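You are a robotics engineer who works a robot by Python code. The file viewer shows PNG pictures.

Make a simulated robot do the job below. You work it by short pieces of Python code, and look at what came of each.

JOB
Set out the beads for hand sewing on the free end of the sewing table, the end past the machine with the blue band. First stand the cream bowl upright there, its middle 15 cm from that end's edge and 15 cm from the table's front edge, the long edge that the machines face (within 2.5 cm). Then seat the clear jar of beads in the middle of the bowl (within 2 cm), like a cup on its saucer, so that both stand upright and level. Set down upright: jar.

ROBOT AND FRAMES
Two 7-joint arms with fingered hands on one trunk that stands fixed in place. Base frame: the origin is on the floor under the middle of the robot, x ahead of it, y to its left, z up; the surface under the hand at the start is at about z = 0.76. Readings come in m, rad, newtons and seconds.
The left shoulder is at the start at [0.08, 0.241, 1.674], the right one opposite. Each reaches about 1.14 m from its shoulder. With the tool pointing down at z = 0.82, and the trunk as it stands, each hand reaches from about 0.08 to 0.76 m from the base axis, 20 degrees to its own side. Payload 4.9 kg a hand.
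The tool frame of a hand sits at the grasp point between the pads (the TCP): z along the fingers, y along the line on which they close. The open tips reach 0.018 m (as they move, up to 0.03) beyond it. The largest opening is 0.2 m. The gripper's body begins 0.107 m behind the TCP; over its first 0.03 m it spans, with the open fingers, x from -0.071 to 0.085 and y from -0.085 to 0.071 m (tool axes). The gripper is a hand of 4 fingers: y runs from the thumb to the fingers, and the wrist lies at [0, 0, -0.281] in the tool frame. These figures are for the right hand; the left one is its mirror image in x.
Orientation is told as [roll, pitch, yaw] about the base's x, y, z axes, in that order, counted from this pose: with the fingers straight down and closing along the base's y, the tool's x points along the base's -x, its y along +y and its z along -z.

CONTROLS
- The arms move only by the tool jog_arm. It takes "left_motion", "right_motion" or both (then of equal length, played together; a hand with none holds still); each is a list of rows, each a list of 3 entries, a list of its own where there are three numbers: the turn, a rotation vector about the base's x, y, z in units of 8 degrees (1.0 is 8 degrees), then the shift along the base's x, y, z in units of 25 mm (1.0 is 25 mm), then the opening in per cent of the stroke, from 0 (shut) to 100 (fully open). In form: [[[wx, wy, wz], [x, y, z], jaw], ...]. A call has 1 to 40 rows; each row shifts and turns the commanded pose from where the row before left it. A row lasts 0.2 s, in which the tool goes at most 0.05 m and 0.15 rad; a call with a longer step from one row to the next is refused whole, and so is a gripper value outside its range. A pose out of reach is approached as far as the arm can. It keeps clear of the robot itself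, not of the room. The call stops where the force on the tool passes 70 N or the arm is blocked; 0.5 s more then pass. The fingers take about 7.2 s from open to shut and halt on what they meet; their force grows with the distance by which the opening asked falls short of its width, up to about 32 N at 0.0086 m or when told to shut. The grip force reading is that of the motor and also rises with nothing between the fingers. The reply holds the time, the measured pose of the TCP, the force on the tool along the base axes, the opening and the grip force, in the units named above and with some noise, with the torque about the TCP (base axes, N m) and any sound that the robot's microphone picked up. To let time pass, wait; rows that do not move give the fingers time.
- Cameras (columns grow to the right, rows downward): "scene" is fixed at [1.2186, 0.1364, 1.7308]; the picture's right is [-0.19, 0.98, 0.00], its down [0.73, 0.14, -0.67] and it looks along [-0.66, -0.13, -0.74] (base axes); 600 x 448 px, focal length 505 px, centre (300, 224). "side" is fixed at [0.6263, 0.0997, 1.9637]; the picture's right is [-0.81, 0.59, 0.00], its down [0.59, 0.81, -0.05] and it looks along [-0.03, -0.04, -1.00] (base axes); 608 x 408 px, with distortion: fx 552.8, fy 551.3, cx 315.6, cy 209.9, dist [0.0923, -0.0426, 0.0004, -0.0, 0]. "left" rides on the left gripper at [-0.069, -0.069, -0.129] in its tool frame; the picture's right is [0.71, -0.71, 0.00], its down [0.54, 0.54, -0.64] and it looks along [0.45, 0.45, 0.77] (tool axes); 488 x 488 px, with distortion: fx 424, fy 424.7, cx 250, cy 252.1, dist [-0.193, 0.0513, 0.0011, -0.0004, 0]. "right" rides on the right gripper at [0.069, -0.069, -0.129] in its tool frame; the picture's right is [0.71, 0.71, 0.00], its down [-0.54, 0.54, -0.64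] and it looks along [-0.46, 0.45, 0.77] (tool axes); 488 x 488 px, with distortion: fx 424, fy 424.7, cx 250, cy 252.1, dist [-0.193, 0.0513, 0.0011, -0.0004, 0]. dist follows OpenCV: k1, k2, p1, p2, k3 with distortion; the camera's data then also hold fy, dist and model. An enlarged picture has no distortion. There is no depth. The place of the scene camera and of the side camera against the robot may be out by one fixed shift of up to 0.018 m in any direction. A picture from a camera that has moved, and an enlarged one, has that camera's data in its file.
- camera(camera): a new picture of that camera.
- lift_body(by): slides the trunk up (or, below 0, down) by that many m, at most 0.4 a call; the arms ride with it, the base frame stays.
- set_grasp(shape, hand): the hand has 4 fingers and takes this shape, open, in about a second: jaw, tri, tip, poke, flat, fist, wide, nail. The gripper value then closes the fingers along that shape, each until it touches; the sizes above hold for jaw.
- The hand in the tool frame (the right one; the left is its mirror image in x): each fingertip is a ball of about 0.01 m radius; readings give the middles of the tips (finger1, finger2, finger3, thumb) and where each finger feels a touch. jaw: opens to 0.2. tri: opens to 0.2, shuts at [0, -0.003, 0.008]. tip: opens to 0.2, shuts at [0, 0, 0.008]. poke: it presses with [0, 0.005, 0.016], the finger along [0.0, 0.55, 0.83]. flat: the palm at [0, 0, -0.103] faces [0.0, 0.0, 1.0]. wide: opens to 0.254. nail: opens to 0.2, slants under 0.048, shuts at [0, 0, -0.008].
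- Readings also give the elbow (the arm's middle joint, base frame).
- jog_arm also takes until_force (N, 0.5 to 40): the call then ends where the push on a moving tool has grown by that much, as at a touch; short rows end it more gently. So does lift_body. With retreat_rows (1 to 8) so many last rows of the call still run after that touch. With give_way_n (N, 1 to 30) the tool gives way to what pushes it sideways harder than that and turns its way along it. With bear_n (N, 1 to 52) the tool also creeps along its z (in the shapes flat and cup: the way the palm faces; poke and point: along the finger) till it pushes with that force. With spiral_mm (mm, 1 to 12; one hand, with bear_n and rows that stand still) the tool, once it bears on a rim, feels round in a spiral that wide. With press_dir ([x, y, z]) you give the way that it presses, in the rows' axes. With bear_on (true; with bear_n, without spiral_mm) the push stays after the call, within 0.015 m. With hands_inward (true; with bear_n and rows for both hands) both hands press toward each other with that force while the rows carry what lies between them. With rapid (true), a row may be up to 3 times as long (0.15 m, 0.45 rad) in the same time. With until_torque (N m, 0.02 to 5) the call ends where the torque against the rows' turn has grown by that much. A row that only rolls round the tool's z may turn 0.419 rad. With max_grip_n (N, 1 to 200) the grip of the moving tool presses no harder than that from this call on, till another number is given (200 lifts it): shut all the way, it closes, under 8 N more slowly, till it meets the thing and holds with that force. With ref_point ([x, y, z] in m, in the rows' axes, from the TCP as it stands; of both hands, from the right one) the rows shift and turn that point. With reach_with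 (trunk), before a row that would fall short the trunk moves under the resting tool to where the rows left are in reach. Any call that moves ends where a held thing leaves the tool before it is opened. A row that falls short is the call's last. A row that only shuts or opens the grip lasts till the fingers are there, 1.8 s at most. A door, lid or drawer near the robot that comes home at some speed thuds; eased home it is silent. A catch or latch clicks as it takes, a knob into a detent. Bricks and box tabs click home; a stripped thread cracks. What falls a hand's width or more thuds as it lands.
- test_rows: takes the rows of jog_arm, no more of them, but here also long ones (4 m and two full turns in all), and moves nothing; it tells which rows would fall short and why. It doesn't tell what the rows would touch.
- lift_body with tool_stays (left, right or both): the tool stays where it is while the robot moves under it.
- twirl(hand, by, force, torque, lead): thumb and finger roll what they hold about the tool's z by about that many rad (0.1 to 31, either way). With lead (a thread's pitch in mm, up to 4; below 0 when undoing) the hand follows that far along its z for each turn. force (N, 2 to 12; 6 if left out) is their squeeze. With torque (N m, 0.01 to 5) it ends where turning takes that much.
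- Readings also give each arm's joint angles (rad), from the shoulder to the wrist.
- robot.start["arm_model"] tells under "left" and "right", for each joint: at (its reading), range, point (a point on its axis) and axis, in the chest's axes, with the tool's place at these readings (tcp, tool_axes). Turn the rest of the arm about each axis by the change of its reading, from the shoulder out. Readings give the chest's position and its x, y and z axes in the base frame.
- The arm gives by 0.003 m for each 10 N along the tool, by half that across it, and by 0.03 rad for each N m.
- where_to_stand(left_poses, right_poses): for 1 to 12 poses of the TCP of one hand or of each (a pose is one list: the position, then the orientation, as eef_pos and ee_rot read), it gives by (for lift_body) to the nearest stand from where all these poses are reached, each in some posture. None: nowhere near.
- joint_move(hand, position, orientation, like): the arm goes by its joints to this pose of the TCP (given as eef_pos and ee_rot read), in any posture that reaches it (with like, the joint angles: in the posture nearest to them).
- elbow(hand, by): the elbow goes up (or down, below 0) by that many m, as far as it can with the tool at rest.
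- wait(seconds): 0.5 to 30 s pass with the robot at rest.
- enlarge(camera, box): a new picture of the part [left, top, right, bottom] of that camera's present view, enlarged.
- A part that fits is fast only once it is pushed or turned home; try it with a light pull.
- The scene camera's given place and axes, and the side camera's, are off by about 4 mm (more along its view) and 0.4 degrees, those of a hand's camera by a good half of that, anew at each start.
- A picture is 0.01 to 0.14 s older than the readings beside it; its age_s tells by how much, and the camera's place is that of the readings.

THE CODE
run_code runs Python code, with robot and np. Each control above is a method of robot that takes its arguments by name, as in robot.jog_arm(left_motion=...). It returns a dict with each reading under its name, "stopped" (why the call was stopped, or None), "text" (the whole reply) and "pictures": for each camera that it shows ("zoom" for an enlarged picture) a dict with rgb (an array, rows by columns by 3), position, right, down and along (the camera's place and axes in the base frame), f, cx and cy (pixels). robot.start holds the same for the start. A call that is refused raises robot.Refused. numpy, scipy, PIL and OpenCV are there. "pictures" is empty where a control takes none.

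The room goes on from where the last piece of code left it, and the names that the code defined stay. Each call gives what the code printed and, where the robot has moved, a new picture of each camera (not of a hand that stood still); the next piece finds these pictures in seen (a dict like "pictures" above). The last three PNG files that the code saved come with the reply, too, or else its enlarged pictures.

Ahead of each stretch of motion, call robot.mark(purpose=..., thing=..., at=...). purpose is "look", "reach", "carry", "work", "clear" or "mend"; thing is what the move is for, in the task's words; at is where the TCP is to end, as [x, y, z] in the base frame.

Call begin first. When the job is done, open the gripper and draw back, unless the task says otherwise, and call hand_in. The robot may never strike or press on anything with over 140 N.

Request:
begin()

```text
The code runs in /workdir/runs/start0.
t: 0.0
left_eef_pos: [0.5327, 0.4367, 1.0925]
left_ee_rot: [0.0, 0.004, -0.001]
left_wrist_force: [0.0, 0.4, 0.7]
left_wrist_torque: [0.0, 0.04, -0.02]
left_width: 0.1998
left_finger_force: 0.1
left_shape: jaw
left_fingertips: [[-0.1109, -0.0001, 0.0087], [-0.0005, 0.1107, 0.0077], [0.1101, 0.0, 0.0086], [0.0, -0.1096, 0.0077]]
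left_joint angles: [0.333, 0.127, 0.084, 1.887, -0.01, -2.011, 1.148]
left_elbow: [0.1698, 0.2757, 1.2345]
right_eef_pos: [0.6604, -0.2057, 1.1055]
right_ee_rot: [0.001, 0.001, -0.001]
right_wrist_force: [0.3, -0.2, -0.3]
right_wrist_torque: [0.01, -0.05, 0.02]
right_width: 0.1996
right_finger_force: 0.1
right_shape: jaw
right_fingertips: [[0.1096, 0.0012, 0.0081], [-0.0009, 0.1093, 0.008], [-0.1088, -0.0006, 0.0078], [0.0001, -0.11, 0.0072]]
right_joint angles: [0.307, 0.356, -0.476, 1.653, 0.173, -1.963, -1.36]
right_elbow: [0.2637, -0.2801, 1.2661]
trunk travel left (down, up): [-0.691, 0.149]
chest position: [0.006, 0.0005, 1.6744]
chest axes: [[1.0, -0.0002, -0.0036], [0.0002, 1.0, -0.0005], [0.0036, 0.0005, 1.0]]
at 0 s; pictures: scene, right, left, side
```

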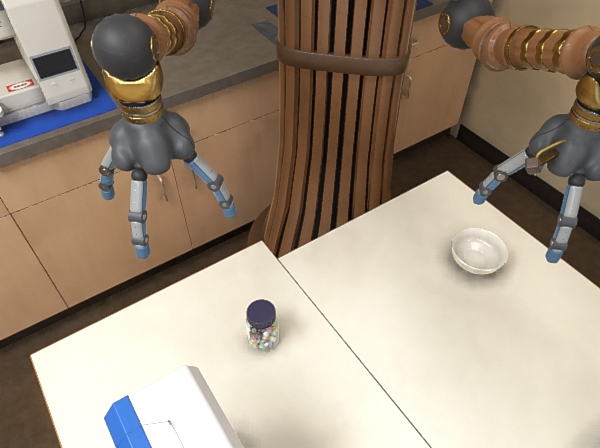

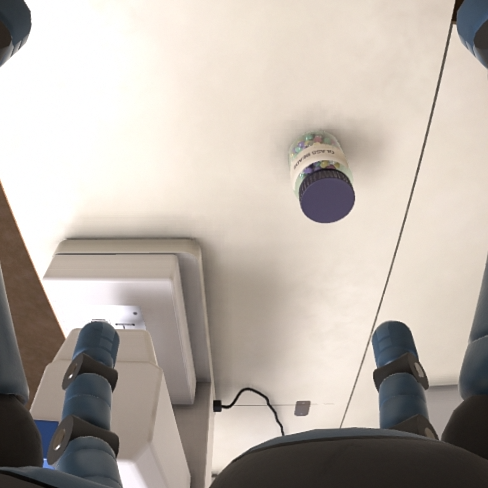

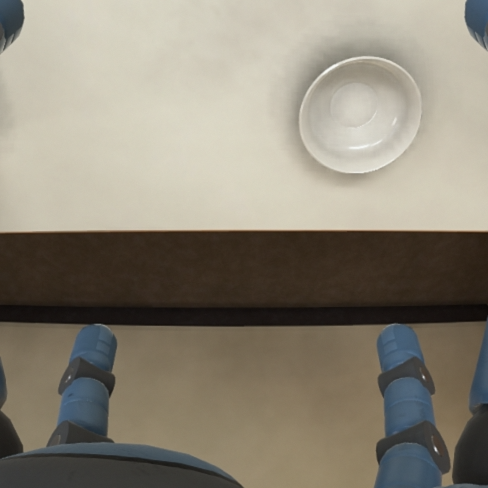

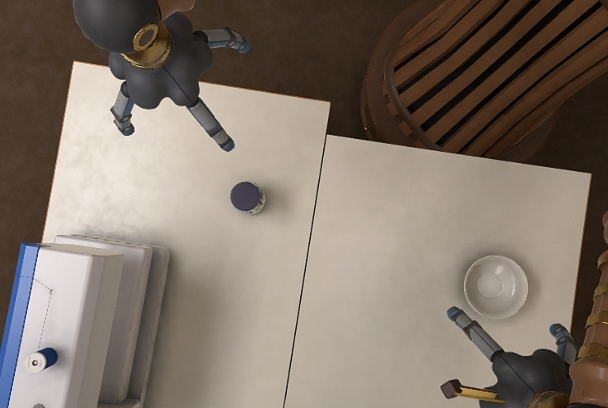

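```python
from PIL import Image
import cv2
print(robot.start.keys())
P=robot.start['pictures']
for k,v in P.items():
    print(k,{a:b for a,b in v.items() if a!='rgb'})
print(robot.start['arm_model'])
for k in ['scene','side','right']:
    Image.fromarray(P[k]['rgb']).resize((P[k]['rgb'].shape[1]*2,P[k]['rgb'].shape[0]*2),Image.LANCZOS).save(k+'0.png')
```

```text
dict_keys(['stopped', 'text', 't', 'left_eef_pos', 'left_ee_rot', 'left_wrist_force', 'left_wrist_torque', 'left_width', 'left_finger_force', 'left_shape', 'left_fingertips', 'left_joint angles', 'left_elbow', 'right_eef_pos', 'right_ee_rot', 'right_wrist_force', 'right_wrist_torque', 'right_width', 'right_finger_force', 'right_shape', 'right_fingertips', 'right_joint angles', 'right_elbow', 'trunk travel left (down, up)', 'chest position', 'chest axes', 'pictures', 'arm_model'])
scene {'position': array([1.2186, 0.1364, 1.7308]), 'right': array([-0.1913,  0.9815,  0.    ]), 'down': array([ 0.729 ,  0.1421, -0.6696]), 'along': array([-0.6573, -0.1281, -0.7427]), 'f': 505.0, 'cx': 300.0, 'cy': 224.0, 'age_s': 0.015}
right {'position': array([ 0.5919, -0.2737,  1.2352]), 'right': array([-7.065e-01,  7.077e-01,  6.000e-04]), 'down': array([0.5434, 0.542 , 0.6411]), 'along': array([ 0.4534,  0.4533, -0.7674]), 'f': 424.0, 'cx': 250.0, 'cy': 252.1, 'fy': 424.7, 'dist': array([-0.193 ,  0.0513,  0.0011, -0.0004,  0.    ]), 'model': 'radial', 'age_s': 0.026}
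left {'position': array([0.6014, 0.3661, 1.2222]), 'right': array([-0.7072, -0.707 ,  0.    ]), 'down': array([-0.5411,  0.5411,  0.6438]), 'along': array([-0.4553,  0.4553, -0.7652]), 'f': 424.0, 'cx': 250.0, 'cy': 252.1, 'fy': 424.7, 'dist': array([-0.193 ,  0.0513,  0.0011, -0.0004,  0.    ]), 'model': 'radial', 'age_s': 0.041}
side {'position': array([0.6263, 0.0997, 1.9637]), 'right': array([-0.8101,  0.5863,  0.    ]), 'down': array([ 0.5857,  0.8092, -0.0463]), 'along': array([-0.0272, -0.0375, -0.9989]), 'f': 552.8, 'cx': 315.6, 'cy': 209.9, 'fy': 551.3, 'dist': array([ 0.0923, -0.0426,  0.0004, -0.    ,  0.    ]), 'model': 'radial', 'age_s': 0.025}
{'left': {'at': [0.33388, 0.12776, 0.08412, 1.88653, -0.01065, -2.01149, 1.1486], 'range': [[-1.8675, 1.8675], [-1.15192, 2.16421], [-2.56563, 2.56563], [0.03491, 2.56563], [-2.86234, 2.86234], [-2.00713, 2.00713], [-3.00197, 3.00197]], 'point': [[0.0735, 0.2401, 0.1108], [0.0739, 0.2402, 0.0005], [0.0906, 0.2458, -0.1325], [0.1669, 0.2757, -0.4374], [0.292, 0.3315, -0.4177], [0.5229, 0.4354, -0.2965], [0.5233, 0.4355, -0.3665]], 'axis': [[-0.0036, -0.0005, 1.0], [0.3277, -0.9448, 0.0007], [-0.124, -0.0422, 0.9914], [0.4053, -0.9141, 0.0118], [-0.8224, -0.3702, -0.4319], [0.4096, -0.9123, 0.0022], [-0.0063, -0.0004, 1.0]], 'slides': [False, False, False, False, False, False, False], 'tcp': [0.5247, 0.4355, -0.5772], 'tool_axes': [[-1.0, 0.0003, -0.0063], [0.0003, 1.0, 0.0005], [0.0063, 0.0004, -1.0]]}, 'right': {'at': [0.30718, 0.35622, -0.47595, 1.65265, 0.17331, -1.96402, -1.36048], 'range': [[-1.8675, 1.8675], [-1.15192, 2.16421], [-2.56563, 2.56563], [0.03491, 2.56563], [-2.86234, 2.86234], [-2.00713, 2.00713], [-3.00197, 3.00197]], 'point': [[0.0735, -0.2418, 0.1106], [0.0739, -0.2417, 0.0003], [0.119, -0.2558, -0.1253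], [0.2626, -0.281, -0.4053], [0.3987, -0.2593, -0.3915], [0.6515, -0.2052, -0.2824], [0.652, -0.2052, -0.3524]], 'axis': [[0.0036, 0.0005, -1.0], [-0.3024, -0.9532, -0.0015], [0.3358, -0.105, -0.9361], [0.1399, -0.9772, 0.1598], [0.9009, 0.1926, 0.3889], [0.2087, -0.978, 0.0009], [0.0063, 0.0004, -1.0]], 'slides': [False, False, False, False, False, False, False], 'tcp': [0.6533, -0.2051, -0.5631], 'tool_axes': [[-1.0, 0.0001, -0.0063], [0.0001, 1.0, 0.0004], [0.0063, 0.0004, -1.0]]}}
at 0 s; pictures: scene0.png, side0.png, right0.png
```

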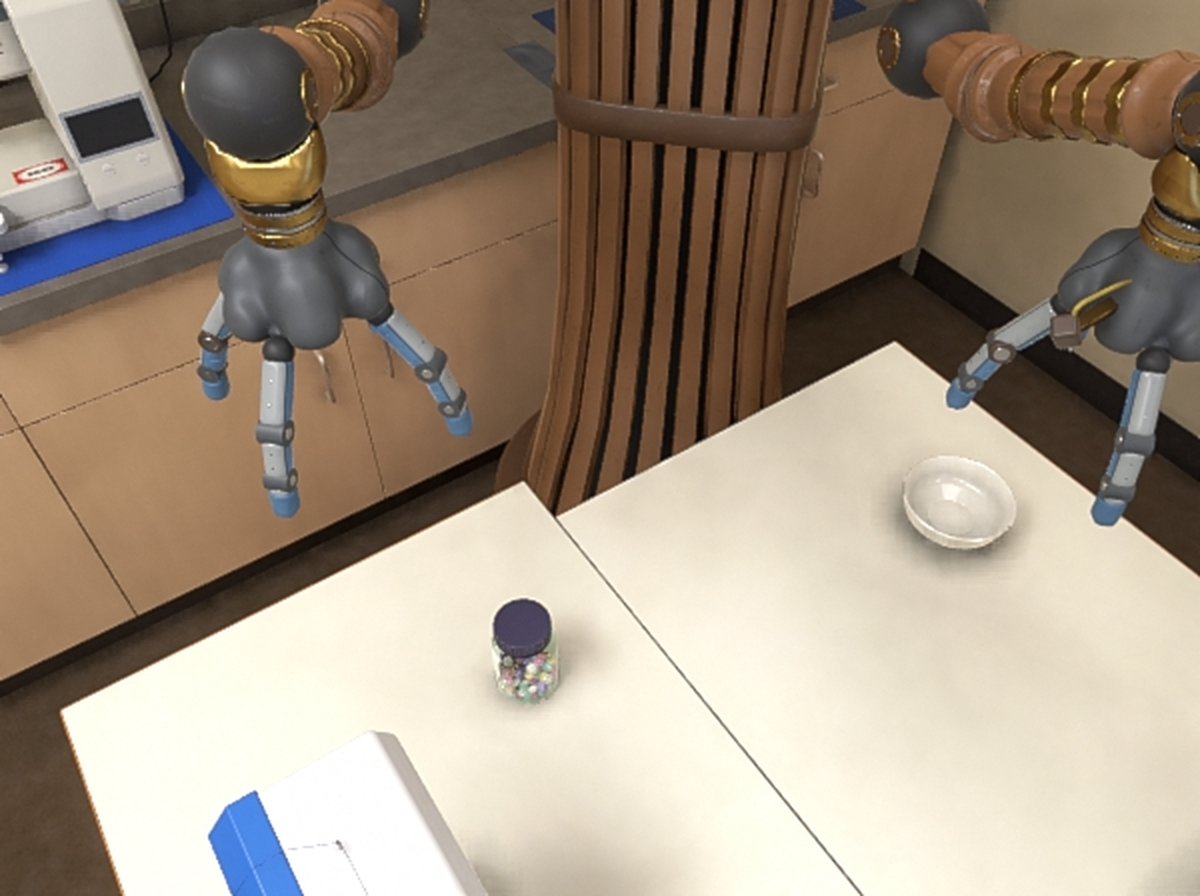

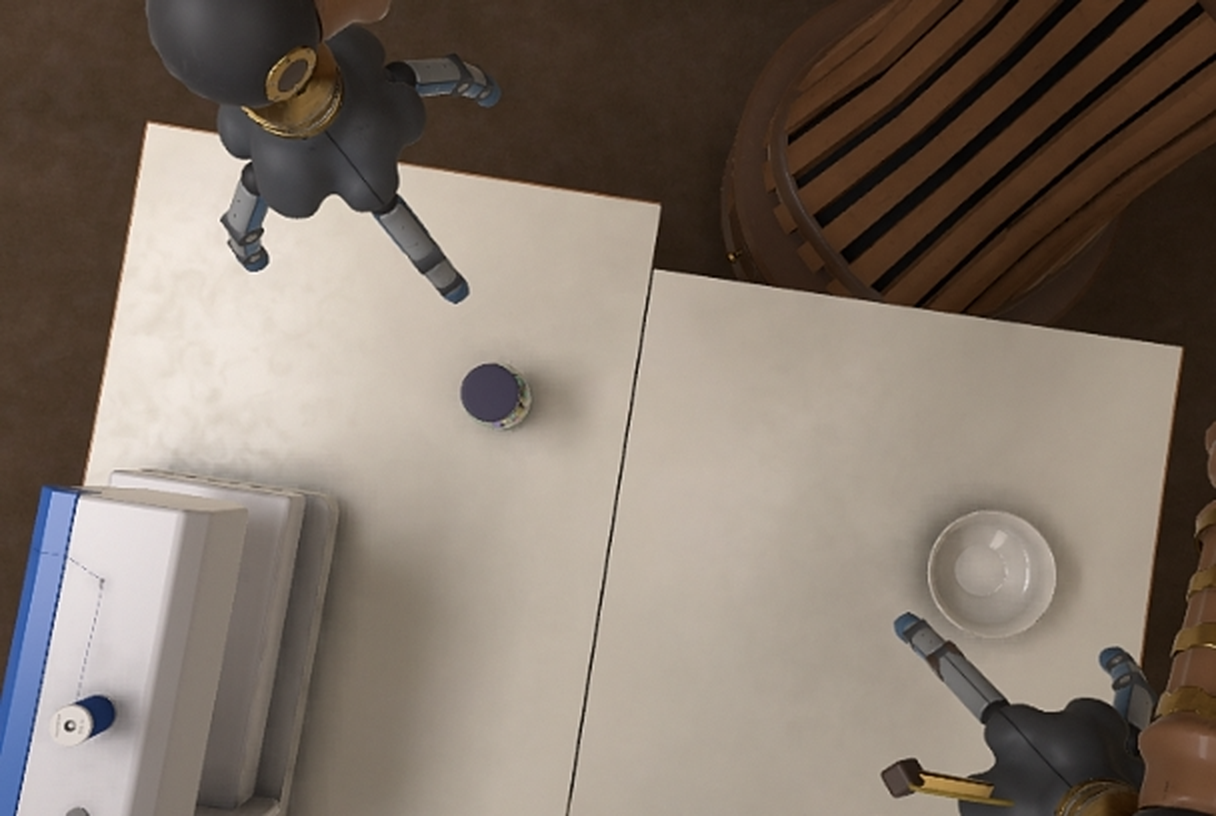

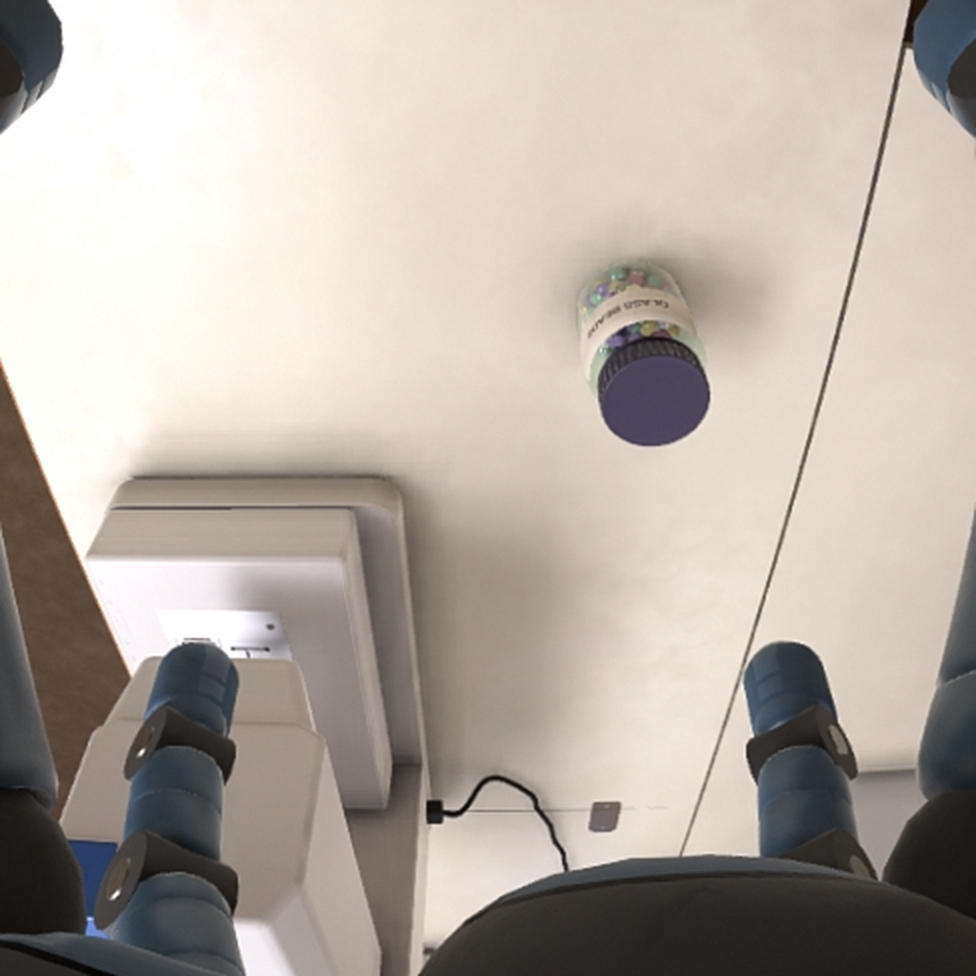

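```python
def ray(p,u,v):
    fy=p.get('fy',p['f'])
    if 'dist' in p and p['dist'] is not None:
        K=np.array([[p['f'],0,p['cx']],[0,fy,p['cy']],[0,0,1.]])
        q=cv2.undistortPointsIter(np.array([[[u,v]]],float),K,np.array(p['dist']),None,None,(3,100,1e-9))[0,0]
    else: q=np.array([(u-p['cx'])/p['f'],(v-p['cy'])/fy])
    d=q[0]*np.array(p['right'])+q[1]*np.array(p['down'])+np.array(p['along'])
    return np.array(p['position']),d/np.linalg.norm(d)
def onz(p,u,v,z):
    o,d=ray(p,u,v); return o+d*(z-o[2])/d[2]
def proj(p,X):
    X=np.atleast_2d(X)-np.array(p['position'])
    c=np.stack([X@p['right'],X@p['down'],X@p['along']],1)
    x=c[:,0]/c[:,2];y=c[:,1]/c[:,2]
    if 'dist' in p and p['dist'] is not None:
        k1,k2,p1,p2,k3=p['dist'];r=x*x+y*y;s=1+k1*r+k2*r*r+k3*r**3
        x,y=x*s+2*p1*x*y+p2*(r+2*x*x),y*s+p1*(r+2*y*y)+2*p2*x*y
    return np.stack([p['cx']+p['f']*x,p['cy']+p.get('fy',p['f'])*y],1)
def tri(rs):
    A=np.zeros((3,3));b=np.zeros(3)
    for o,d in rs:
        M=np.eye(3)-np.outer(d,d);A+=M;b+=M@o
    X=np.linalg.solve(A,b)
    return X,[np.linalg.norm(np.cross(X-o,d)) for o,d in rs]
np.set_printoptions(precision=4,suppress=True)
S,D,R,L=P['scene'],P['side'],P['right'],P['left']
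for n,a,b in [('front corner',(31,356),(73.5,61)),('back corner',(262,241),(330,102)),('seam',(278,258),(327,135)),('other corner',(447.5,171),(591,174)),('jar top',(261,313),(245,196)),('bowl',(479.5,250),(496,287))]:
    print(n,tri([ray(S,*a),ray(D,*b)]),onz(S,*a,.76),onz(D,*b,.76))
print(tri([ray(S,261,313),ray(R,327,198)]),tri([ray(D,245,196),ray(R,327,198)]))
print(tri([ray(S,479.5,250),ray(L,360,115)]),tri([ray(D,496,287),ray(L,360,115)]))
Z={}
Z['sb']=robot.enlarge(camera='scene',box=[430,205,530,305])['pictures']['zoom']
Z['sj']=robot.enlarge(camera='scene',box=[212,275,312,375])['pictures']['zoom']
Z['lb']=robot.enlarge(camera='left',box=[280,35,440,195])['pictures']['zoom']
for k,v in Z.items(): print(k,v['rgb'].shape,{a:b for a,b in v.items() if a!='rgb'})
```

```text
front corner (array([ 0.8294, -0.5185,  0.7518]), [np.float64(0.0001005298927864838), np.float64(0.00010052989278621968)]) [ 0.8327 -0.5129  0.76  ] [ 0.8281 -0.5144  0.76  ]
back corner (array([ 0.4271, -0.1185,  0.7513]), [np.float64(0.002440016960992121), np.float64(0.0024400169609920764)]) [ 0.4341 -0.1137  0.76  ] [ 0.4287 -0.1194  0.76  ]
seam (array([ 0.4761, -0.064 ,  0.7558]), [np.float64(0.0007909265693360178), np.float64(0.0007909265693360017)]) [ 0.4793 -0.0624  0.76  ] [ 0.4767 -0.0642  0.76  ]
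other corner (array([0.0636, 0.3436, 0.7468]), [np.float64(0.0029526512771904075), np.float64(0.002952651277190612)]) [0.0785 0.3438 0.76  ] [0.0699 0.338  0.76  ]
jar top (array([ 0.6945, -0.047 ,  0.8532]), [np.float64(0.0009748051578368234), np.float64(0.0009748051578368107)]) [ 0.6388 -0.0653  0.76  ] [ 0.7003 -0.0603  0.76  ]
bowl (array([0.3829, 0.4111, 0.786 ]), [np.float64(0.002444129408511154), np.float64(0.002444129408511207)]) [0.3595 0.4213 0.76  ] [0.3776 0.4154 0.76  ]
(array([ 0.7018, -0.0459,  0.862 ]), [np.float64(0.0026724629618386253), np.float64(0.002672462961838628)]) (array([ 0.6984, -0.048 ,  0.8635]), [np.float64(0.004644706223475789), np.float64(0.0046447062234757615)])
(array([0.4121, 0.4021, 0.8206]), [np.float64(0.001733068307525879), np.float64(0.0017330683075258307)]) (array([0.3818, 0.4095, 0.7656]), [np.float64(0.005128515676676292), np.float64(0.005128515676676224)])
sb (448, 600, 3) {'position': array([1.2186, 0.1364, 1.7308]), 'right': array([-0.1913,  0.9815,  0.    ]), 'down': array([ 0.729 ,  0.1421, -0.6696]), 'along': array([-0.6573, -0.1281, -0.7427]), 'f': 2262.5, 'cx': -506.4, 'cy': 85.1, 'age_s': 0.015}
sj (448, 600, 3) {'position': array([1.2186, 0.1364, 1.7308]), 'right': array([-0.1913,  0.9815,  0.    ]), 'down': array([ 0.729 ,  0.1421, -0.6696]), 'along': array([-0.6573, -0.1281, -0.7427]), 'f': 2262.5, 'cx': 470.2, 'cy': -228.5, 'age_s': 0.015}
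lb (488, 488, 3) {'position': array([0.6014, 0.3661, 1.2222]), 'right': array([-0.7072, -0.707 ,  0.    ]), 'down': array([-0.5411,  0.5411,  0.6438]), 'along': array([-0.4553,  0.4553, -0.7652]), 'f': 1135.1, 'cx': -77.3, 'cy': 641.3, 'age_s': 0.041}
at 0 s; pictures: 002_zoom.png, 003_zoom.png, 004_zoom.png
```

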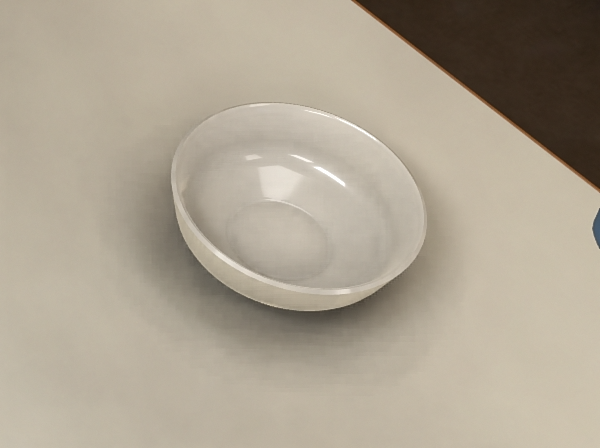

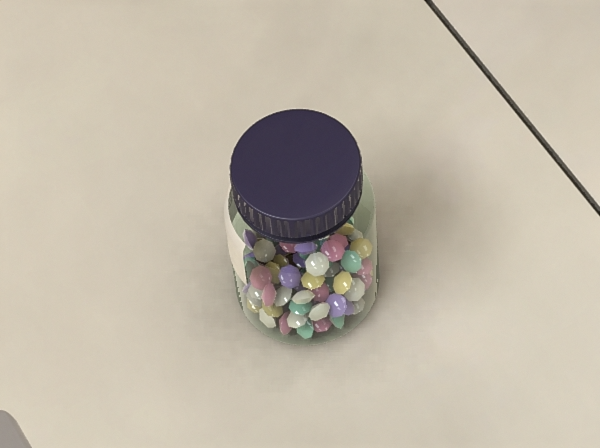

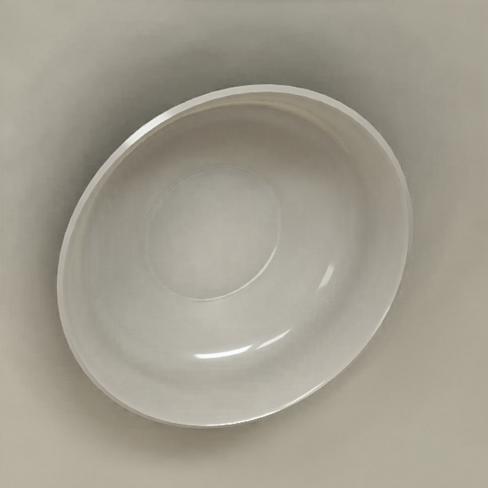

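```python
Z['db']=robot.enlarge(camera='side',box=[436,247,556,327])['pictures']['zoom']
Z['dj']=robot.enlarge(camera='side',box=[180,120,330,220])['pictures']['zoom']
Z['rj']=robot.enlarge(camera='right',box=[260,115,385,240])['pictures']['zoom']
for k in ['db','dj','rj']: v=Z[k];print(k,v['rgb'].shape,{a:b for a,b in v.items() if a!='rgb'})
for yaw in [-0.8,0,0.8,1.57]:
    for h in ['left','right']:
        try:
            r=robot.where_to_stand(**{h+'_poses':[[0.385,0.41,0.79,0,0,yaw],[0.83,-0.306,0.79,0,0,yaw]]})
            print(h,yaw,r['text'])
        except Exception as e: print(h,yaw,e)
```

```text
db (410, 608, 3) {'position': array([0.6263, 0.0997, 1.9637]), 'right': array([-0.8101,  0.5863,  0.    ]), 'down': array([ 0.5857,  0.8092, -0.0463]), 'along': array([-0.0272, -0.0375, -0.9989]), 'f': 2835.4, 'cx': -609.2, 'cy': -187.9, 'age_s': 0.025}
dj (410, 608, 3) {'position': array([0.6263, 0.0997, 1.9637]), 'right': array([-0.8101,  0.5863,  0.    ]), 'down': array([ 0.5857,  0.8092, -0.0463]), 'along': array([-0.0272, -0.0375, -0.9989]), 'f': 2251.8, 'cx': 549.3, 'cy': 367.2, 'age_s': 0.025}
rj (488, 488, 3) {'position': array([ 0.5919, -0.2737,  1.2352]), 'right': array([-0.7065,  0.7077,  0.0006]), 'down': array([0.5434, 0.542 , 0.6411]), 'along': array([ 0.4534,  0.4533, -0.7674]), 'f': 1580.5, 'cx': -37.4, 'cy': 532.8, 'age_s': 0.026}
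left -0.8 by: None
right -0.8 by: -0.6
left 0 by: None
right 0 by: None
left 0.8 by: None
right 0.8 by: -0.6
left 1.57 by: None
right 1.57 by: None
at 0 s; pictures: scene, side, 005_zoom.png, 006_zoom.png, 007_zoom.png
```

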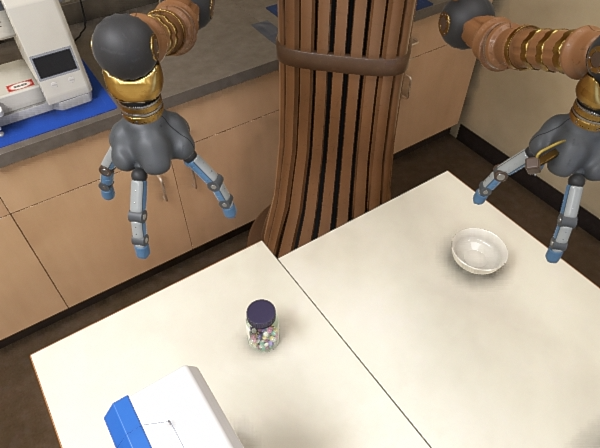

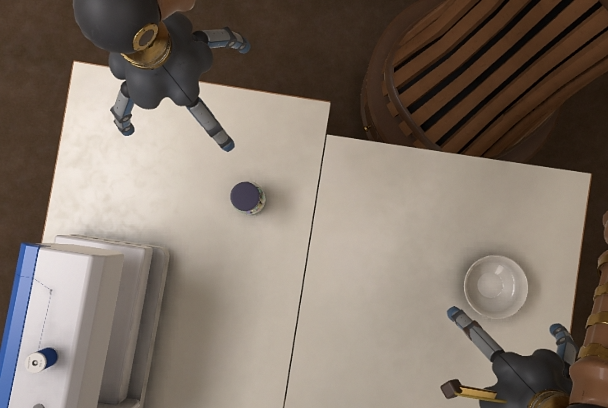

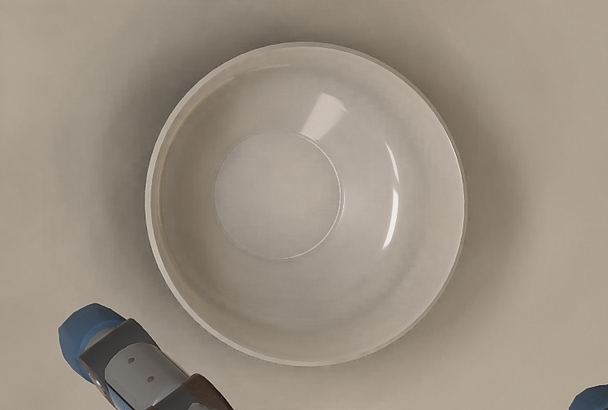

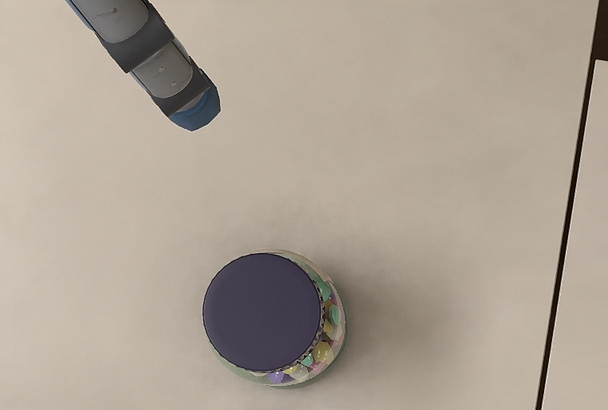

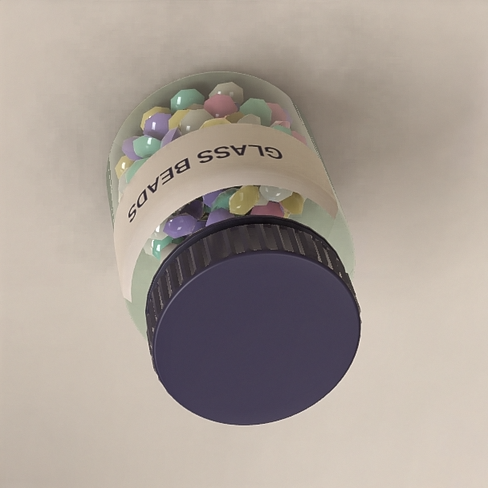

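```python
from scipy.optimize import least_squares
from scipy.spatial.transform import Rotation as Rot
rim={'db':[(145,202),(305,42),(467,203),(307,366),(192,89),(420,89),(420,318),(193,318)],
     'sb':[(171,175),(268,102),(427,222),(330,294),(200,122),(380,141),(400,273),(230,262)],
     'lb':[(57,295),(272,84),(412,222),(200,427),(130,134),(370,124),(350,362),(100,390)]}
lid={'dj':[(203,312),(264,253),(324,312),(263,372),(221,270),(306,270),(306,354),(221,354)],
     'sj':[(230,168),(298,109),(362,162),(294,220),(250,126),(344,124),(343,202),(249,205)],
     'rj':[(154,350),(270,249),(360,326),(246,425),(190,280),(335,271),(327,394),(180,403)]}
def circ(p,pts,z):
    X=np.array([onz(p,u,v,z) for u,v in pts])[:,:2]
    r=least_squares(lambda q:np.linalg.norm(X-q[:2],axis=1)-q[2],[*X.mean(0),.05])
    return r.x,np.abs(r.fun).max()
for z in [.79,.80,.81]:
    for k in rim: print(z,k,*circ(Z[k],rim[k],z))
for z in [.85,.86,.87]:
    for k in lid: print(z,k,*circ(Z[k],lid[k],z))
fl={'db':[(215,196),(279,131),(343,196),(279,259)],'lb':[(145,245),(220,165),(281,220),(203,300)],'sb':[(226,235),(270,201),(332,248),(287,281)]}
for z in [.75,.76,.77]:
    for k in fl: print(z,k,*circ(Z[k],fl[k],z))
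for h in ['left','right']:
  for nm,p in [('bowl',[0.385,0.41,0.79]),('tgt',[0.83,-0.306,0.79]),('jar',[.698,-.047,.85])]:
    print(h,nm,[(yaw,robot.where_to_stand(**{h+'_poses':[[*p,0,0,yaw]]})['text']) for yaw in [-1.57,-.8,0,.8,1.57]])
```

```text
0.79 db [0.3835 0.4072 0.0663] 0.0005481376006872402
0.79 sb [0.3808 0.4129 0.0663] 0.0010280833521895821
0.79 lb [0.3926 0.405  0.0681] 0.0004417355670466444
0.8 db [0.3856 0.4046 0.0657] 0.0005434674329242994
0.8 sb [0.3897 0.41   0.0656] 0.0010171555952831618
0.8 lb [0.3974 0.4041 0.0665] 0.00043151493821087794
0.81 db [0.3877 0.402  0.0652] 0.0005387972652193262
0.81 sb [0.3986 0.4071 0.0649] 0.0010062278382758638
0.81 lb [0.4022 0.4032 0.065 ] 0.00042129430980586413
0.85 dj [ 0.6947 -0.0473  0.0297] 0.00027815169506131485
0.85 sj [ 0.6889 -0.0472  0.0297] 0.0004192197829305626
0.85 rj [ 0.7085 -0.037   0.0297] 0.0004060505471558673
0.86 dj [ 0.6941 -0.046   0.0294] 0.00027565414911173355
0.86 sj [ 0.695  -0.0451  0.0293] 0.00041446024918787017
0.86 rj [ 0.7055 -0.0431  0.0289] 0.0003955092550825337
0.87 dj [ 0.6935 -0.0446  0.0292] 0.00027315660313656856
0.87 sj [ 0.701 -0.043  0.029] 0.0004097007154292634
0.87 rj [ 0.7025 -0.0493  0.0281] 0.00038496796297351685
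0.75 db [0.3825 0.4081 0.0272] 7.168763668955261e-05
0.75 lb [0.3917 0.4046 0.0282] 0.00015196953852248188
0.75 sb [0.3809 0.4128 0.0282] 0.0002604422240464928
0.76 db [0.3845 0.4056 0.027 ] 7.109698300531223e-05
0.76 lb [0.3961 0.4037 0.0276] 0.00014875120834154792
0.76 sb [0.3894 0.41   0.0279] 0.00025778681739204584
0.77 db [0.3865 0.403  0.0267] 7.050632930828346e-05
0.77 lb [0.4005 0.4029 0.027 ] 0.00014553287818886568
0.77 sb [0.3979 0.4072 0.0276] 0.00025513141072100454
left bowl [(-1.57, 'by: 0.0'), (-0.8, 'by: 0.0'), (0, 'by: 0.0'), (0.8, 'by: 0.0'), (1.57, 'by: 0.0')]
left tgt [(-1.57, 'by: None'), (-0.8, 'by: None'), (0, 'by: None'), (0.8, 'by: None'), (1.57, 'by: None')]
left jar [(-1.57, 'by: -0.4'), (-0.8, 'by: -0.4'), (0, 'by: -0.4'), (0.8, 'by: -0.4'), (1.57, 'by: -0.4')]
right bowl [(-1.57, 'by: None'), (-0.8, 'by: -0.6'), (0, 'by: None'), (0.8, 'by: -0.6'), (1.57, 'by: None')]
right tgt [(-1.57, 'by: -0.5'), (-0.8, 'by: -0.5'), (0, 'by: -0.5'), (0.8, 'by: -0.5'), (1.57, 'by: -0.5')]
right jar [(-1.57, 'by: -0.3'), (-0.8, 'by: -0.3'), (0, 'by: -0.3'), (0.8, 'by: -0.3'), (1.57, 'by: -0.3')]
at 0 s; pictures: scene, side
```

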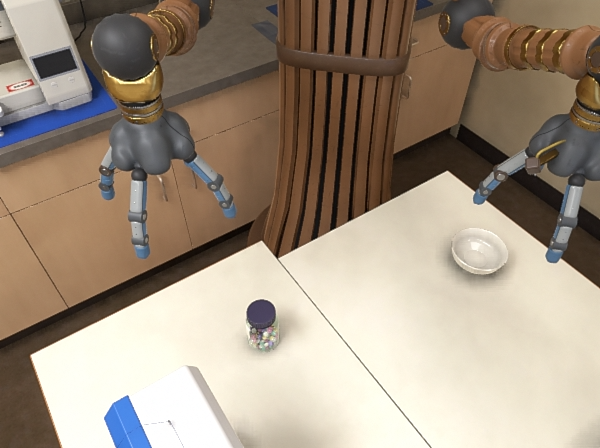

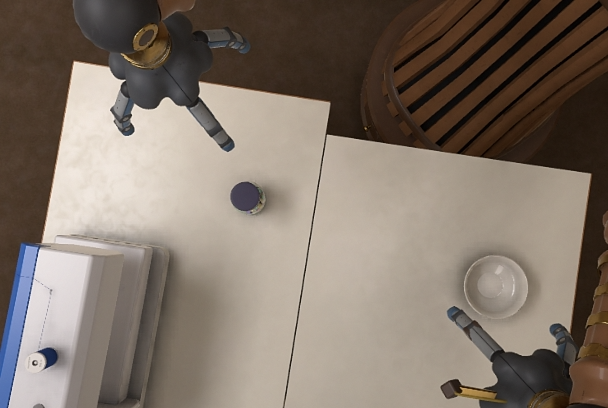

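```python
U=0.025; UR=np.radians(8)
def row(dp,dr=(0,0,0),jaw=100): return [[float(x/UR) for x in dr],[float(x/U) for x in dp],float(jaw)]
p0=np.array(robot.start['right_eef_pos'])
for dz in [0.3,0.4,0.5]:
  for yaw in [0,0.8]:
    W=[p0,np.array([.6,.1,.95+dz]),np.array([.395,.405,.88+dz]),np.array([.395,.405,.79+dz]),np.array([.395,.405,.88+dz]),np.array([.55,-.1,.92+dz]),np.array([.83,-.306,.88+dz]),np.array([.83,-.306,.79+dz])]
    rows=[row(W[i+1]-W[i],(0,0,yaw if i==0 else 0)) for i in range(len(W)-1)]
    try:
        r=robot.test_rows(right_motion=rows); print(dz,yaw,r['text'])
    except Exception as e: print(dz,yaw,e)
print(r.keys())
```

```text
0.3 0 right hand would fall short: row 2, 3, 4, 5 (row 2: the arm would meet the other arm; short by 0.145 m and 0.0 rad; another posture of the arm reaches the last pose; with reach_with the robot looks for a place from which the rows are in reach)
right fingertips at the last pose, as now bent (base frame): [[0.721, -0.305, 1.083], [0.83, -0.196, 1.083], [0.939, -0.305, 1.083], [0.83, -0.415, 1.083]]
0.3 0.8 right hand would fall short: row 2, 3, 4, 5 (row 2: the arm would meet the other arm; short by 0.168 m and 0.0 rad; another posture of the arm reaches the last pose; with reach_with the robot looks for a place from which the rows are in reach)
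right fingertips at the last pose, as now bent (base frame): [[0.754, -0.383, 1.083], [0.752, -0.229, 1.083], [0.906, -0.227, 1.083], [0.909, -0.382, 1.083]]
0.4 0 right hand would fall short: row 2, 3, 4, 5 (row 2: the arm would meet the other arm; short by 0.187 m and 0.0 rad; another posture of the arm reaches the last pose; with reach_with the robot looks for a place from which the rows are in reach)
right fingertips at the last pose, as now bent (base frame): [[0.721, -0.305, 1.183], [0.83, -0.196, 1.183], [0.939, -0.305, 1.183], [0.83, -0.415, 1.183]]
0.4 0.8 right hand would fall short: row 2, 3, 4, 5 (row 2: the arm would meet the other arm; short by 0.193 m and 0.0 rad; another posture of the arm reaches the last pose; with reach_with the robot looks for a place from which the rows are in reach)
right fingertips at the last pose, as now bent (base frame): [[0.754, -0.383, 1.183], [0.752, -0.229, 1.183], [0.906, -0.227, 1.183], [0.909, -0.382, 1.183]]
0.5 0 right hand would fall short: row 2, 3, 4, 5 (row 2: the arm would meet the other arm; short by 0.154 m and 0.0 rad; another posture of the arm reaches the last pose; with reach_with the robot looks for a place from which the rows are in reach)
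right fingertips at the last pose, as now bent (base frame): [[0.721, -0.305, 1.283], [0.83, -0.196, 1.283], [0.939, -0.305, 1.283], [0.83, -0.415, 1.283]]
0.5 0.8 right hand would fall short: row 2, 3, 4, 5 (row 2: the arm would meet the other arm; short by 0.125 m and 0.0 rad; another posture of the arm reaches the last pose; with reach_with the robot looks for a place from which the rows are in reach)
right fingertips at the last pose, as now bent (base frame): [[0.754, -0.383, 1.283], [0.752, -0.229, 1.283], [0.906, -0.227, 1.283], [0.909, -0.382, 1.283]]
dict_keys(['stopped', 'text', 'right hand would fall short', 'right fingertips at the last pose, as now bent (base frame)', 'pictures'])
at 0 s; pictures: scene, side
```

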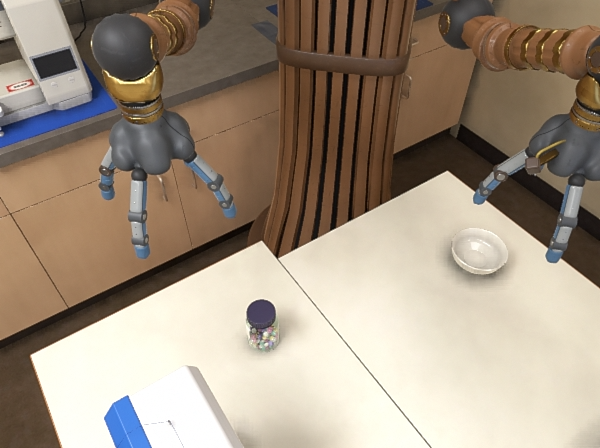

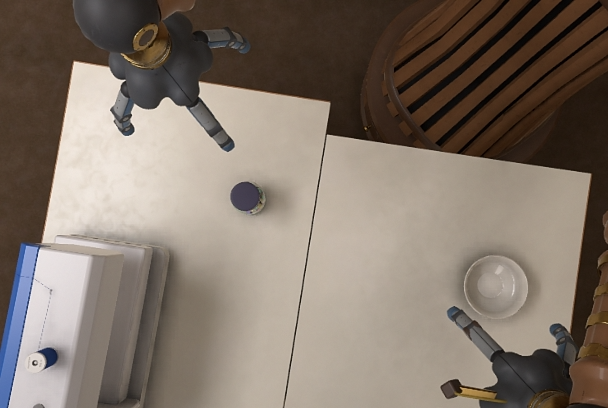

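```python
e_l=np.array([-1,1,0])/2**.5; e_f=np.array([1,1,0])/2**.5
for u,v in [(10,305),(250,308),(470,306)]:
    X=onz(L,u,v,0);print('wall',X,X@e_l)
for u,v in [(458,137),(520,181),(598,237)]:
    X=onz(S,u,v,0);print('wall S',X,X@e_l,X@e_f)
for u,v in [(10,232),(250,230),(470,232)]:
    X=onz(L,u,v,.76);print('tbl edge',X,X@e_l)
for u,v in [(0,350),(240,240)]:
    X=onz(S,u,v,0);print('cab',X,X@e_l,X@e_f)
# machine corners
for n,a,b in [('blue front top',(104,417),(21,243)),('blue back',(128,396),(39,246)),('top back',(187,365),(92,256))]:
    X,e=tri([ray(S,*a),ray(D,*b)]);print(n,X,e,X@e_l,X@e_f)
for u,v in [(56,235),(168,248)]:
    X=onz(D,u,v,.79);print('mach base',X,X@e_l,X@e_f)
for u,v in [(66,239),(195,238)]:
    X=onz(R,u,v,.76);print('mach base R',X,X@e_l,X@e_f)
for u,v in [(0,180),(40,275)]:
    X=onz(R,u,v,.76);print('front edge R',X,X@e_l,X@e_f)
for u,v in [(452,24),(410,198),(342,427)]:
    X=onz(R,u,v,.76);print('seam R',X,X@e_l,X@e_f)
for p in [[.829,-.518,0],[.427,-.1185,0],[.476,-.064,0],[.83,-.306,0],[.395,.405,0],[.5327,.4367,0]]: print(p,np.dot(p,e_l),np.dot(p,e_f))
```

```text
wall [0.4237 2.0844 0.    ] 1.174234742017353
wall [-0.345   1.3125  0.    ] 1.1720573253752282
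wall [-1.0497  0.6162  0.    ] 1.1779454774856528
wall S [-1.1065  0.5627  0.    ] 1.1802570653097233 -0.3845317024231594
wall S [-0.8076  0.8618  0.    ] 1.1804536415483542 0.03833542914256524
wall S [-0.4928  1.1721  0.    ] 1.1772600580541166 0.4803347230978987
tbl edge [0.6012 0.8613 0.76  ] 0.18390519383174297
tbl edge [0.3542 0.6133 0.76  ] 0.18316126756718865
tbl edge [0.1285 0.3893 0.76  ] 0.18441542810026768
cab [ 0.5304 -1.1491  0.    ] -1.1875666405899168 -0.4375364705871082
cab [-0.1668 -0.4078  0.    ] -0.17043501997284038 -0.4063475671501517
blue front top [ 1.0141 -0.168   1.0601] [np.float64(0.0009201499356218604), np.float64(0.0009201499356219515)] -0.8358415404197534 0.5982452195349661
blue back [ 0.9871 -0.1422  1.0772] [np.float64(0.00013278969429614433), np.float64(0.00013278969429627265)] -0.798517320980382 0.5974362214748545
top back [ 0.9301 -0.0805  1.0781] [np.float64(0.000579100044935258), np.float64(0.0005791000449352302)] -0.7145880470247093 0.6007773823299537
mach base [ 1.0633 -0.2191  0.79  ] -0.9067806105750499 0.5969556802182804
mach base [ 0.8932 -0.0613  0.79  ] -0.6749180180795004 0.5882040565986383
mach base R [ 1.0465 -0.2032  0.76  ] -0.8836594996091565 0.5963054071219953
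mach base R [ 0.9095 -0.067   0.76  ] -0.6904997938788153 0.595740142360172
front edge R [ 1.023  -0.3259  0.76  ] -0.9538264743965664 0.4928986942763237
front edge R [ 1.1451 -0.1986  0.76  ] -0.9501808185192337 0.6692544828031237
seam R [ 0.4891 -0.0656  0.76  ] -0.3922498540552002 0.2994424080443575
seam R [0.6513 0.0933 0.76  ] -0.39452350480860643 0.5265010017941761
seam R [1.1008 0.5441 0.76  ] -0.3936634971349833 1.1630981430410647
[0.829, -0.518, 0] -0.9524728342582794 0.21991020894901625
[0.427, -0.1185, 0] -0.3857267491372616 0.21814244199604987
[0.476, -0.064, 0] -0.38183766184073564 0.29132799384885755
[0.83, -0.306, 0] -0.8032733034279179 0.3705239533417509
[0.395, 0.405, 0] 0.007071067811865487 0.565685424949238
[0.5327, 0.4367, 0] -0.06788225099390854 0.6854693136822391
at 0 s; pictures: none, as the robot has not moved
```

```python
pl0=np.array(robot.start['left_eef_pos'])
def dry(dz,yaw,pl,lyaw,yaw2=0,verbose=True):
    W=[p0,np.array([.62,.1,.9+dz]),np.array([.395,.405,.88+dz]),np.array([.395,.405,.79+dz]),np.array([.395,.405,.88+dz]),np.array([.52,-.1,.90+dz]),np.array([.83,-.306,.86+dz]),np.array([.83,-.306,.79+dz])]
    rows=[row(W[i+1]-W[i],(0,0,yaw/2 if i<2 else (yaw2/2 if i in(4,5) else 0))) for i in range(len(W)-1)]
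    lrows=[row(np.array(pl)-pl0,(0,0,lyaw))]+[row((0,0,0))]*(len(rows)-1)
    r=robot.test_rows(right_motion=rows,left_motion=lrows)
    return [l for l in r['text'].split('\n') if 'fingertips' not in l]
for dz in [0.25,0.3,0.35,0.4]:
  for yaw in [0,0.8]:
    print(dz,yaw,dry(dz,yaw,[.2,.74,1.15],0.9))
```

```text
0.25 0 ['right hand would fall short: row 2, 3, 4, 5 (row 2: the arm would meet the other arm; short by 0.131 m and 0.0 rad; another posture of the arm reaches the last pose; with reach_with the robot looks for a place from which the rows are in reach)']
0.25 0.8 ['right hand would fall short: row 2, 3, 4, 5 (row 2: the arm would meet the other arm; short by 0.131 m and 0.14 rad; another posture of the arm reaches the last pose; with reach_with the robot looks for a place from which the rows are in reach)']
0.3 0 ['right hand would fall short: row 2, 3, 4, 5 (row 2: the arm would meet the other arm; short by 0.128 m and 0.0 rad; another posture of the arm reaches the last pose; with reach_with the robot looks for a place from which the rows are in reach)']
0.3 0.8 ['right hand would fall short: row 2, 3, 4, 5 (row 2: the arm would meet the other arm; short by 0.128 m and 0.14 rad; another posture of the arm reaches the last pose; with reach_with the robot looks for a place from which the rows are in reach)']
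0.35 0 ['right hand would fall short: row 2, 3, 4, 5 (row 2: the arm would meet the other arm; short by 0.147 m and 0.0 rad; another posture of the arm reaches the last pose; with reach_with the robot looks for a place from which the rows are in reach)']
0.35 0.8 ['right hand would fall short: row 2, 3, 4, 5 (row 2: the arm would meet the other arm; short by 0.15 m and 0.157 rad; another posture of the arm reaches the last pose; with reach_with the robot looks for a place from which the rows are in reach)']
0.4 0 ['right hand would fall short: row 2, 3, 4, 5 (row 2: the arm would meet the other arm; short by 0.151 m and 0.0 rad; another posture of the arm reaches the last pose; with reach_with the robot looks for a place from which the rows are in reach)']
0.4 0.8 ['right hand would fall short: row 2, 3, 4, 5 (row 2: the arm would meet the other arm; short by 0.178 m and 0.192 rad; another posture of the arm reaches the last pose; with reach_with the robot looks for a place from which the rows are in reach)']
at 0 s; pictures: scene, side
```

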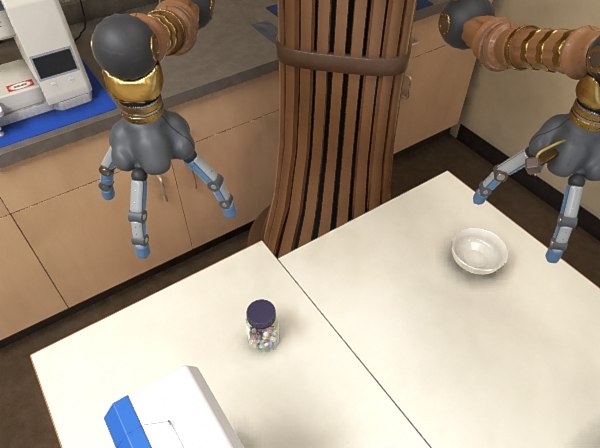

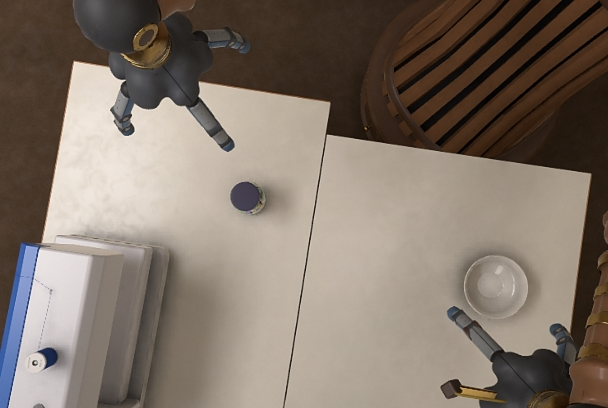

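```python
print(dry(.3,0,[.0,.85,1.15],1.3))
print(dry(.3,0,pl0,0))
AM=robot.start['arm_model']
def fk(h,q,chest=np.array([0.006,0.0005,1.6744])):
    m=AM[h];pts=[np.array(p) for p in m['point']];ax=[np.array(a)/np.linalg.norm(a) for a in m['axis']]
    Rm=np.eye(3);t=np.zeros(3);out=[]
    for i in range(7):
        out.append(Rm@pts[i]+t)
        Ri=Rot.from_rotvec(ax[i]*(q[i]-m['at'][i])).as_matrix()
        t=t+Rm@(pts[i]-Ri@pts[i]);Rm=Rm@Ri
    C=np.array(robot.start['chest axes']).T
    return C@(Rm@np.array(m['tcp'])+t)+chest,C@Rm@np.array(m['tool_axes']).T,np.array(out)@C.T+chest
R0=np.diag([-1.,1,-1])
def ik(h,p,Rt,q0,dz=0,w=.01):
    lo,hi=np.array(AM[h]['range']).T
    ch=np.array([0.006,0.0005,1.6744-dz])
    def f(q):
        a,b,_=fk(h,q,ch);return np.r_[a-p,.3*Rot.from_matrix(b@Rt.T).as_rotvec(),w*(q-q0)]
    r=least_squares(f,np.clip(q0,lo+.021,hi-.021),bounds=(lo+.02,hi-.02))
    return r.x,np.linalg.norm(r.fun[:6]),fk(h,r.x,ch)[2]
Rz=lambda a:Rot.from_euler('z',a).as_matrix()
print(fk('right',robot.start['right_joint angles'])[0])
for dz in [.25,.3,.35,.4]:
    q=np.array(robot.start['right_joint angles'])
    W=[p0-[0,0,dz],np.array([.62,.1,.9]),np.array([.395,.405,.88]),np.array([.395,.405,.79]),np.array([.395,.405,.88]),np.array([.55,-.1,.90]),np.array([.83,-.306,.86]),np.array([.83,-.306,.79])]
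    print(dz)
    for i in range(len(W)-1):
        for s in np.linspace(0,1,8)[1:]:
            q,e,pts=ik('right',W[i]+(W[i+1]-W[i])*s,R0,q,dz)
        print(' ',W[i+1],q.round(2),round(e,4),pts[3].round(3))
```

```text
['every row is in reach']
['right hand would fall short: row 2, 3, 4, 5 (row 2: the arm would meet the other arm; short by 0.139 m and 0.0 rad; another posture of the arm reaches the last pose; with reach_with the robot looks for a place from which the rows are in reach)']
[ 0.6574 -0.2048  1.1091]
0.25
  [0.62 0.1  0.9 ] [-0.19  0.54 -0.54  1.51  0.29 -1.97 -0.79] 0.0001 [ 0.33  -0.171  1.059]
  [0.395 0.405 0.88 ] [-0.82  0.72 -0.56  1.16  0.37 -1.78 -0.24] 0.0001 [0.284 0.008 1.112]
  [0.395 0.405 0.79 ] [-0.85  0.7  -0.57  0.96  0.36 -1.58 -0.27] 0.0 [0.272 0.01  1.106]
  [0.395 0.405 0.88 ] [-0.82  0.72 -0.56  1.16  0.37 -1.78 -0.24] 0.0 [0.284 0.008 1.112]
  [ 0.55 -0.1   0.9 ] [ 0.79  0.55 -1.41  1.96  0.59 -1.99 -0.71] 0.0001 [ 0.277 -0.381  1.046]
  [ 0.83  -0.306  0.86 ] [ 0.52  0.97 -1.12  0.94  0.83 -1.53 -1.28] 0.0003 [ 0.427 -0.396  1.186]
  [ 0.83  -0.306  0.79 ] [ 0.44  0.94 -1.11  0.74  0.83 -1.38 -1.34] 0.0001 [ 0.433 -0.366  1.177]
0.3
  [0.62 0.1  0.9 ] [ 0.02  0.69 -0.88  1.57  0.57 -1.99 -0.58] 0.0001 [ 0.385 -0.215  1.047]
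  [0.395 0.405 0.88 ] [-0.67  0.83 -0.84  1.23  0.6  -1.81 -0.09] 0.0001 [ 0.335 -0.     1.094]
  [0.395 0.405 0.79 ] [-0.7   0.78 -0.87  1.08  0.57 -1.64 -0.14] 0.0 [ 0.317 -0.002  1.077]
  [0.395 0.405 0.88 ] [-0.67  0.83 -0.84  1.23  0.6  -1.81 -0.09] 0.0 [ 0.335 -0.     1.094]
  [ 0.55 -0.1   0.9 ] [ 0.77  0.73 -1.45  2.02  0.8  -1.98 -0.54] 0.0001 [ 0.325 -0.42   1.044]
  [ 0.83  -0.306  0.86 ] [ 0.57  1.05 -1.22  1.04  0.95 -1.57 -1.2 ] 0.0002 [ 0.432 -0.423  1.164]
  [ 0.83  -0.306  0.79 ] [ 0.52  1.   -1.24  0.89  0.93 -1.45 -1.26] 0.0 [ 0.433 -0.399  1.146]
0.35
  [0.62 0.1  0.9 ] [ 0.1   0.84 -1.04  1.62  0.78 -1.99 -0.44] 0.0001 [ 0.428 -0.24   1.041]
  [0.395 0.405 0.88 ] [-0.6   0.94 -0.99  1.29  0.77 -1.84  0.01] 0.0001 [ 0.37  -0.001  1.08 ]
  [0.395 0.405 0.79 ] [-0.61  0.87 -1.03  1.17  0.72 -1.69 -0.04] 0.0 [ 0.351 -0.007  1.054]
  [0.395 0.405 0.88 ] [-0.6   0.94 -0.99  1.29  0.77 -1.84  0.01] 0.0 [ 0.37  -0.001  1.08 ]
  [ 0.55 -0.1   0.9 ] [ 0.74  0.87 -1.44  2.07  0.97 -1.98 -0.41] 0.0001 [ 0.363 -0.442  1.039]
  [ 0.83  -0.306  0.86 ] [ 0.61  1.13 -1.28  1.11  1.05 -1.61 -1.15] 0.0002 [ 0.438 -0.443  1.144]
  [ 0.83  -0.306  0.79 ] [ 0.57  1.07 -1.3   1.    1.01 -1.51 -1.2 ] 0.0 [ 0.435 -0.424  1.119]
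0.4
  [0.62 0.1  0.9 ] [ 0.13  0.97 -1.12  1.65  0.94 -1.99 -0.34] 0.0001 [ 0.46  -0.255  1.036]
  [0.395 0.405 0.88 ] [-0.56  1.05 -1.07  1.33  0.92 -1.86  0.09] 0.0001 [0.397 0.    1.068]
  [0.395 0.405 0.79 ] [-0.56  0.97 -1.13  1.24  0.85 -1.72  0.04] 0.0 [ 0.38  -0.008  1.035]
  [0.395 0.405 0.88 ] [-0.56  1.05 -1.07  1.33  0.92 -1.86  0.09] 0.0 [0.397 0.001 1.068]
  [ 0.55 -0.1   0.9 ] [ 0.71  0.98 -1.4   2.1   1.11 -1.98 -0.32] 0.0001 [ 0.393 -0.454  1.033]
  [ 0.83  -0.306  0.86 ] [ 0.63  1.2  -1.3   1.16  1.12 -1.66 -1.11] 0.0002 [ 0.444 -0.457  1.123]
  [ 0.83  -0.306  0.79 ] [ 0.61  1.14 -1.33  1.08  1.08 -1.56 -1.15] 0.0 [ 0.439 -0.442  1.095]
at 0 s; pictures: scene, side
```

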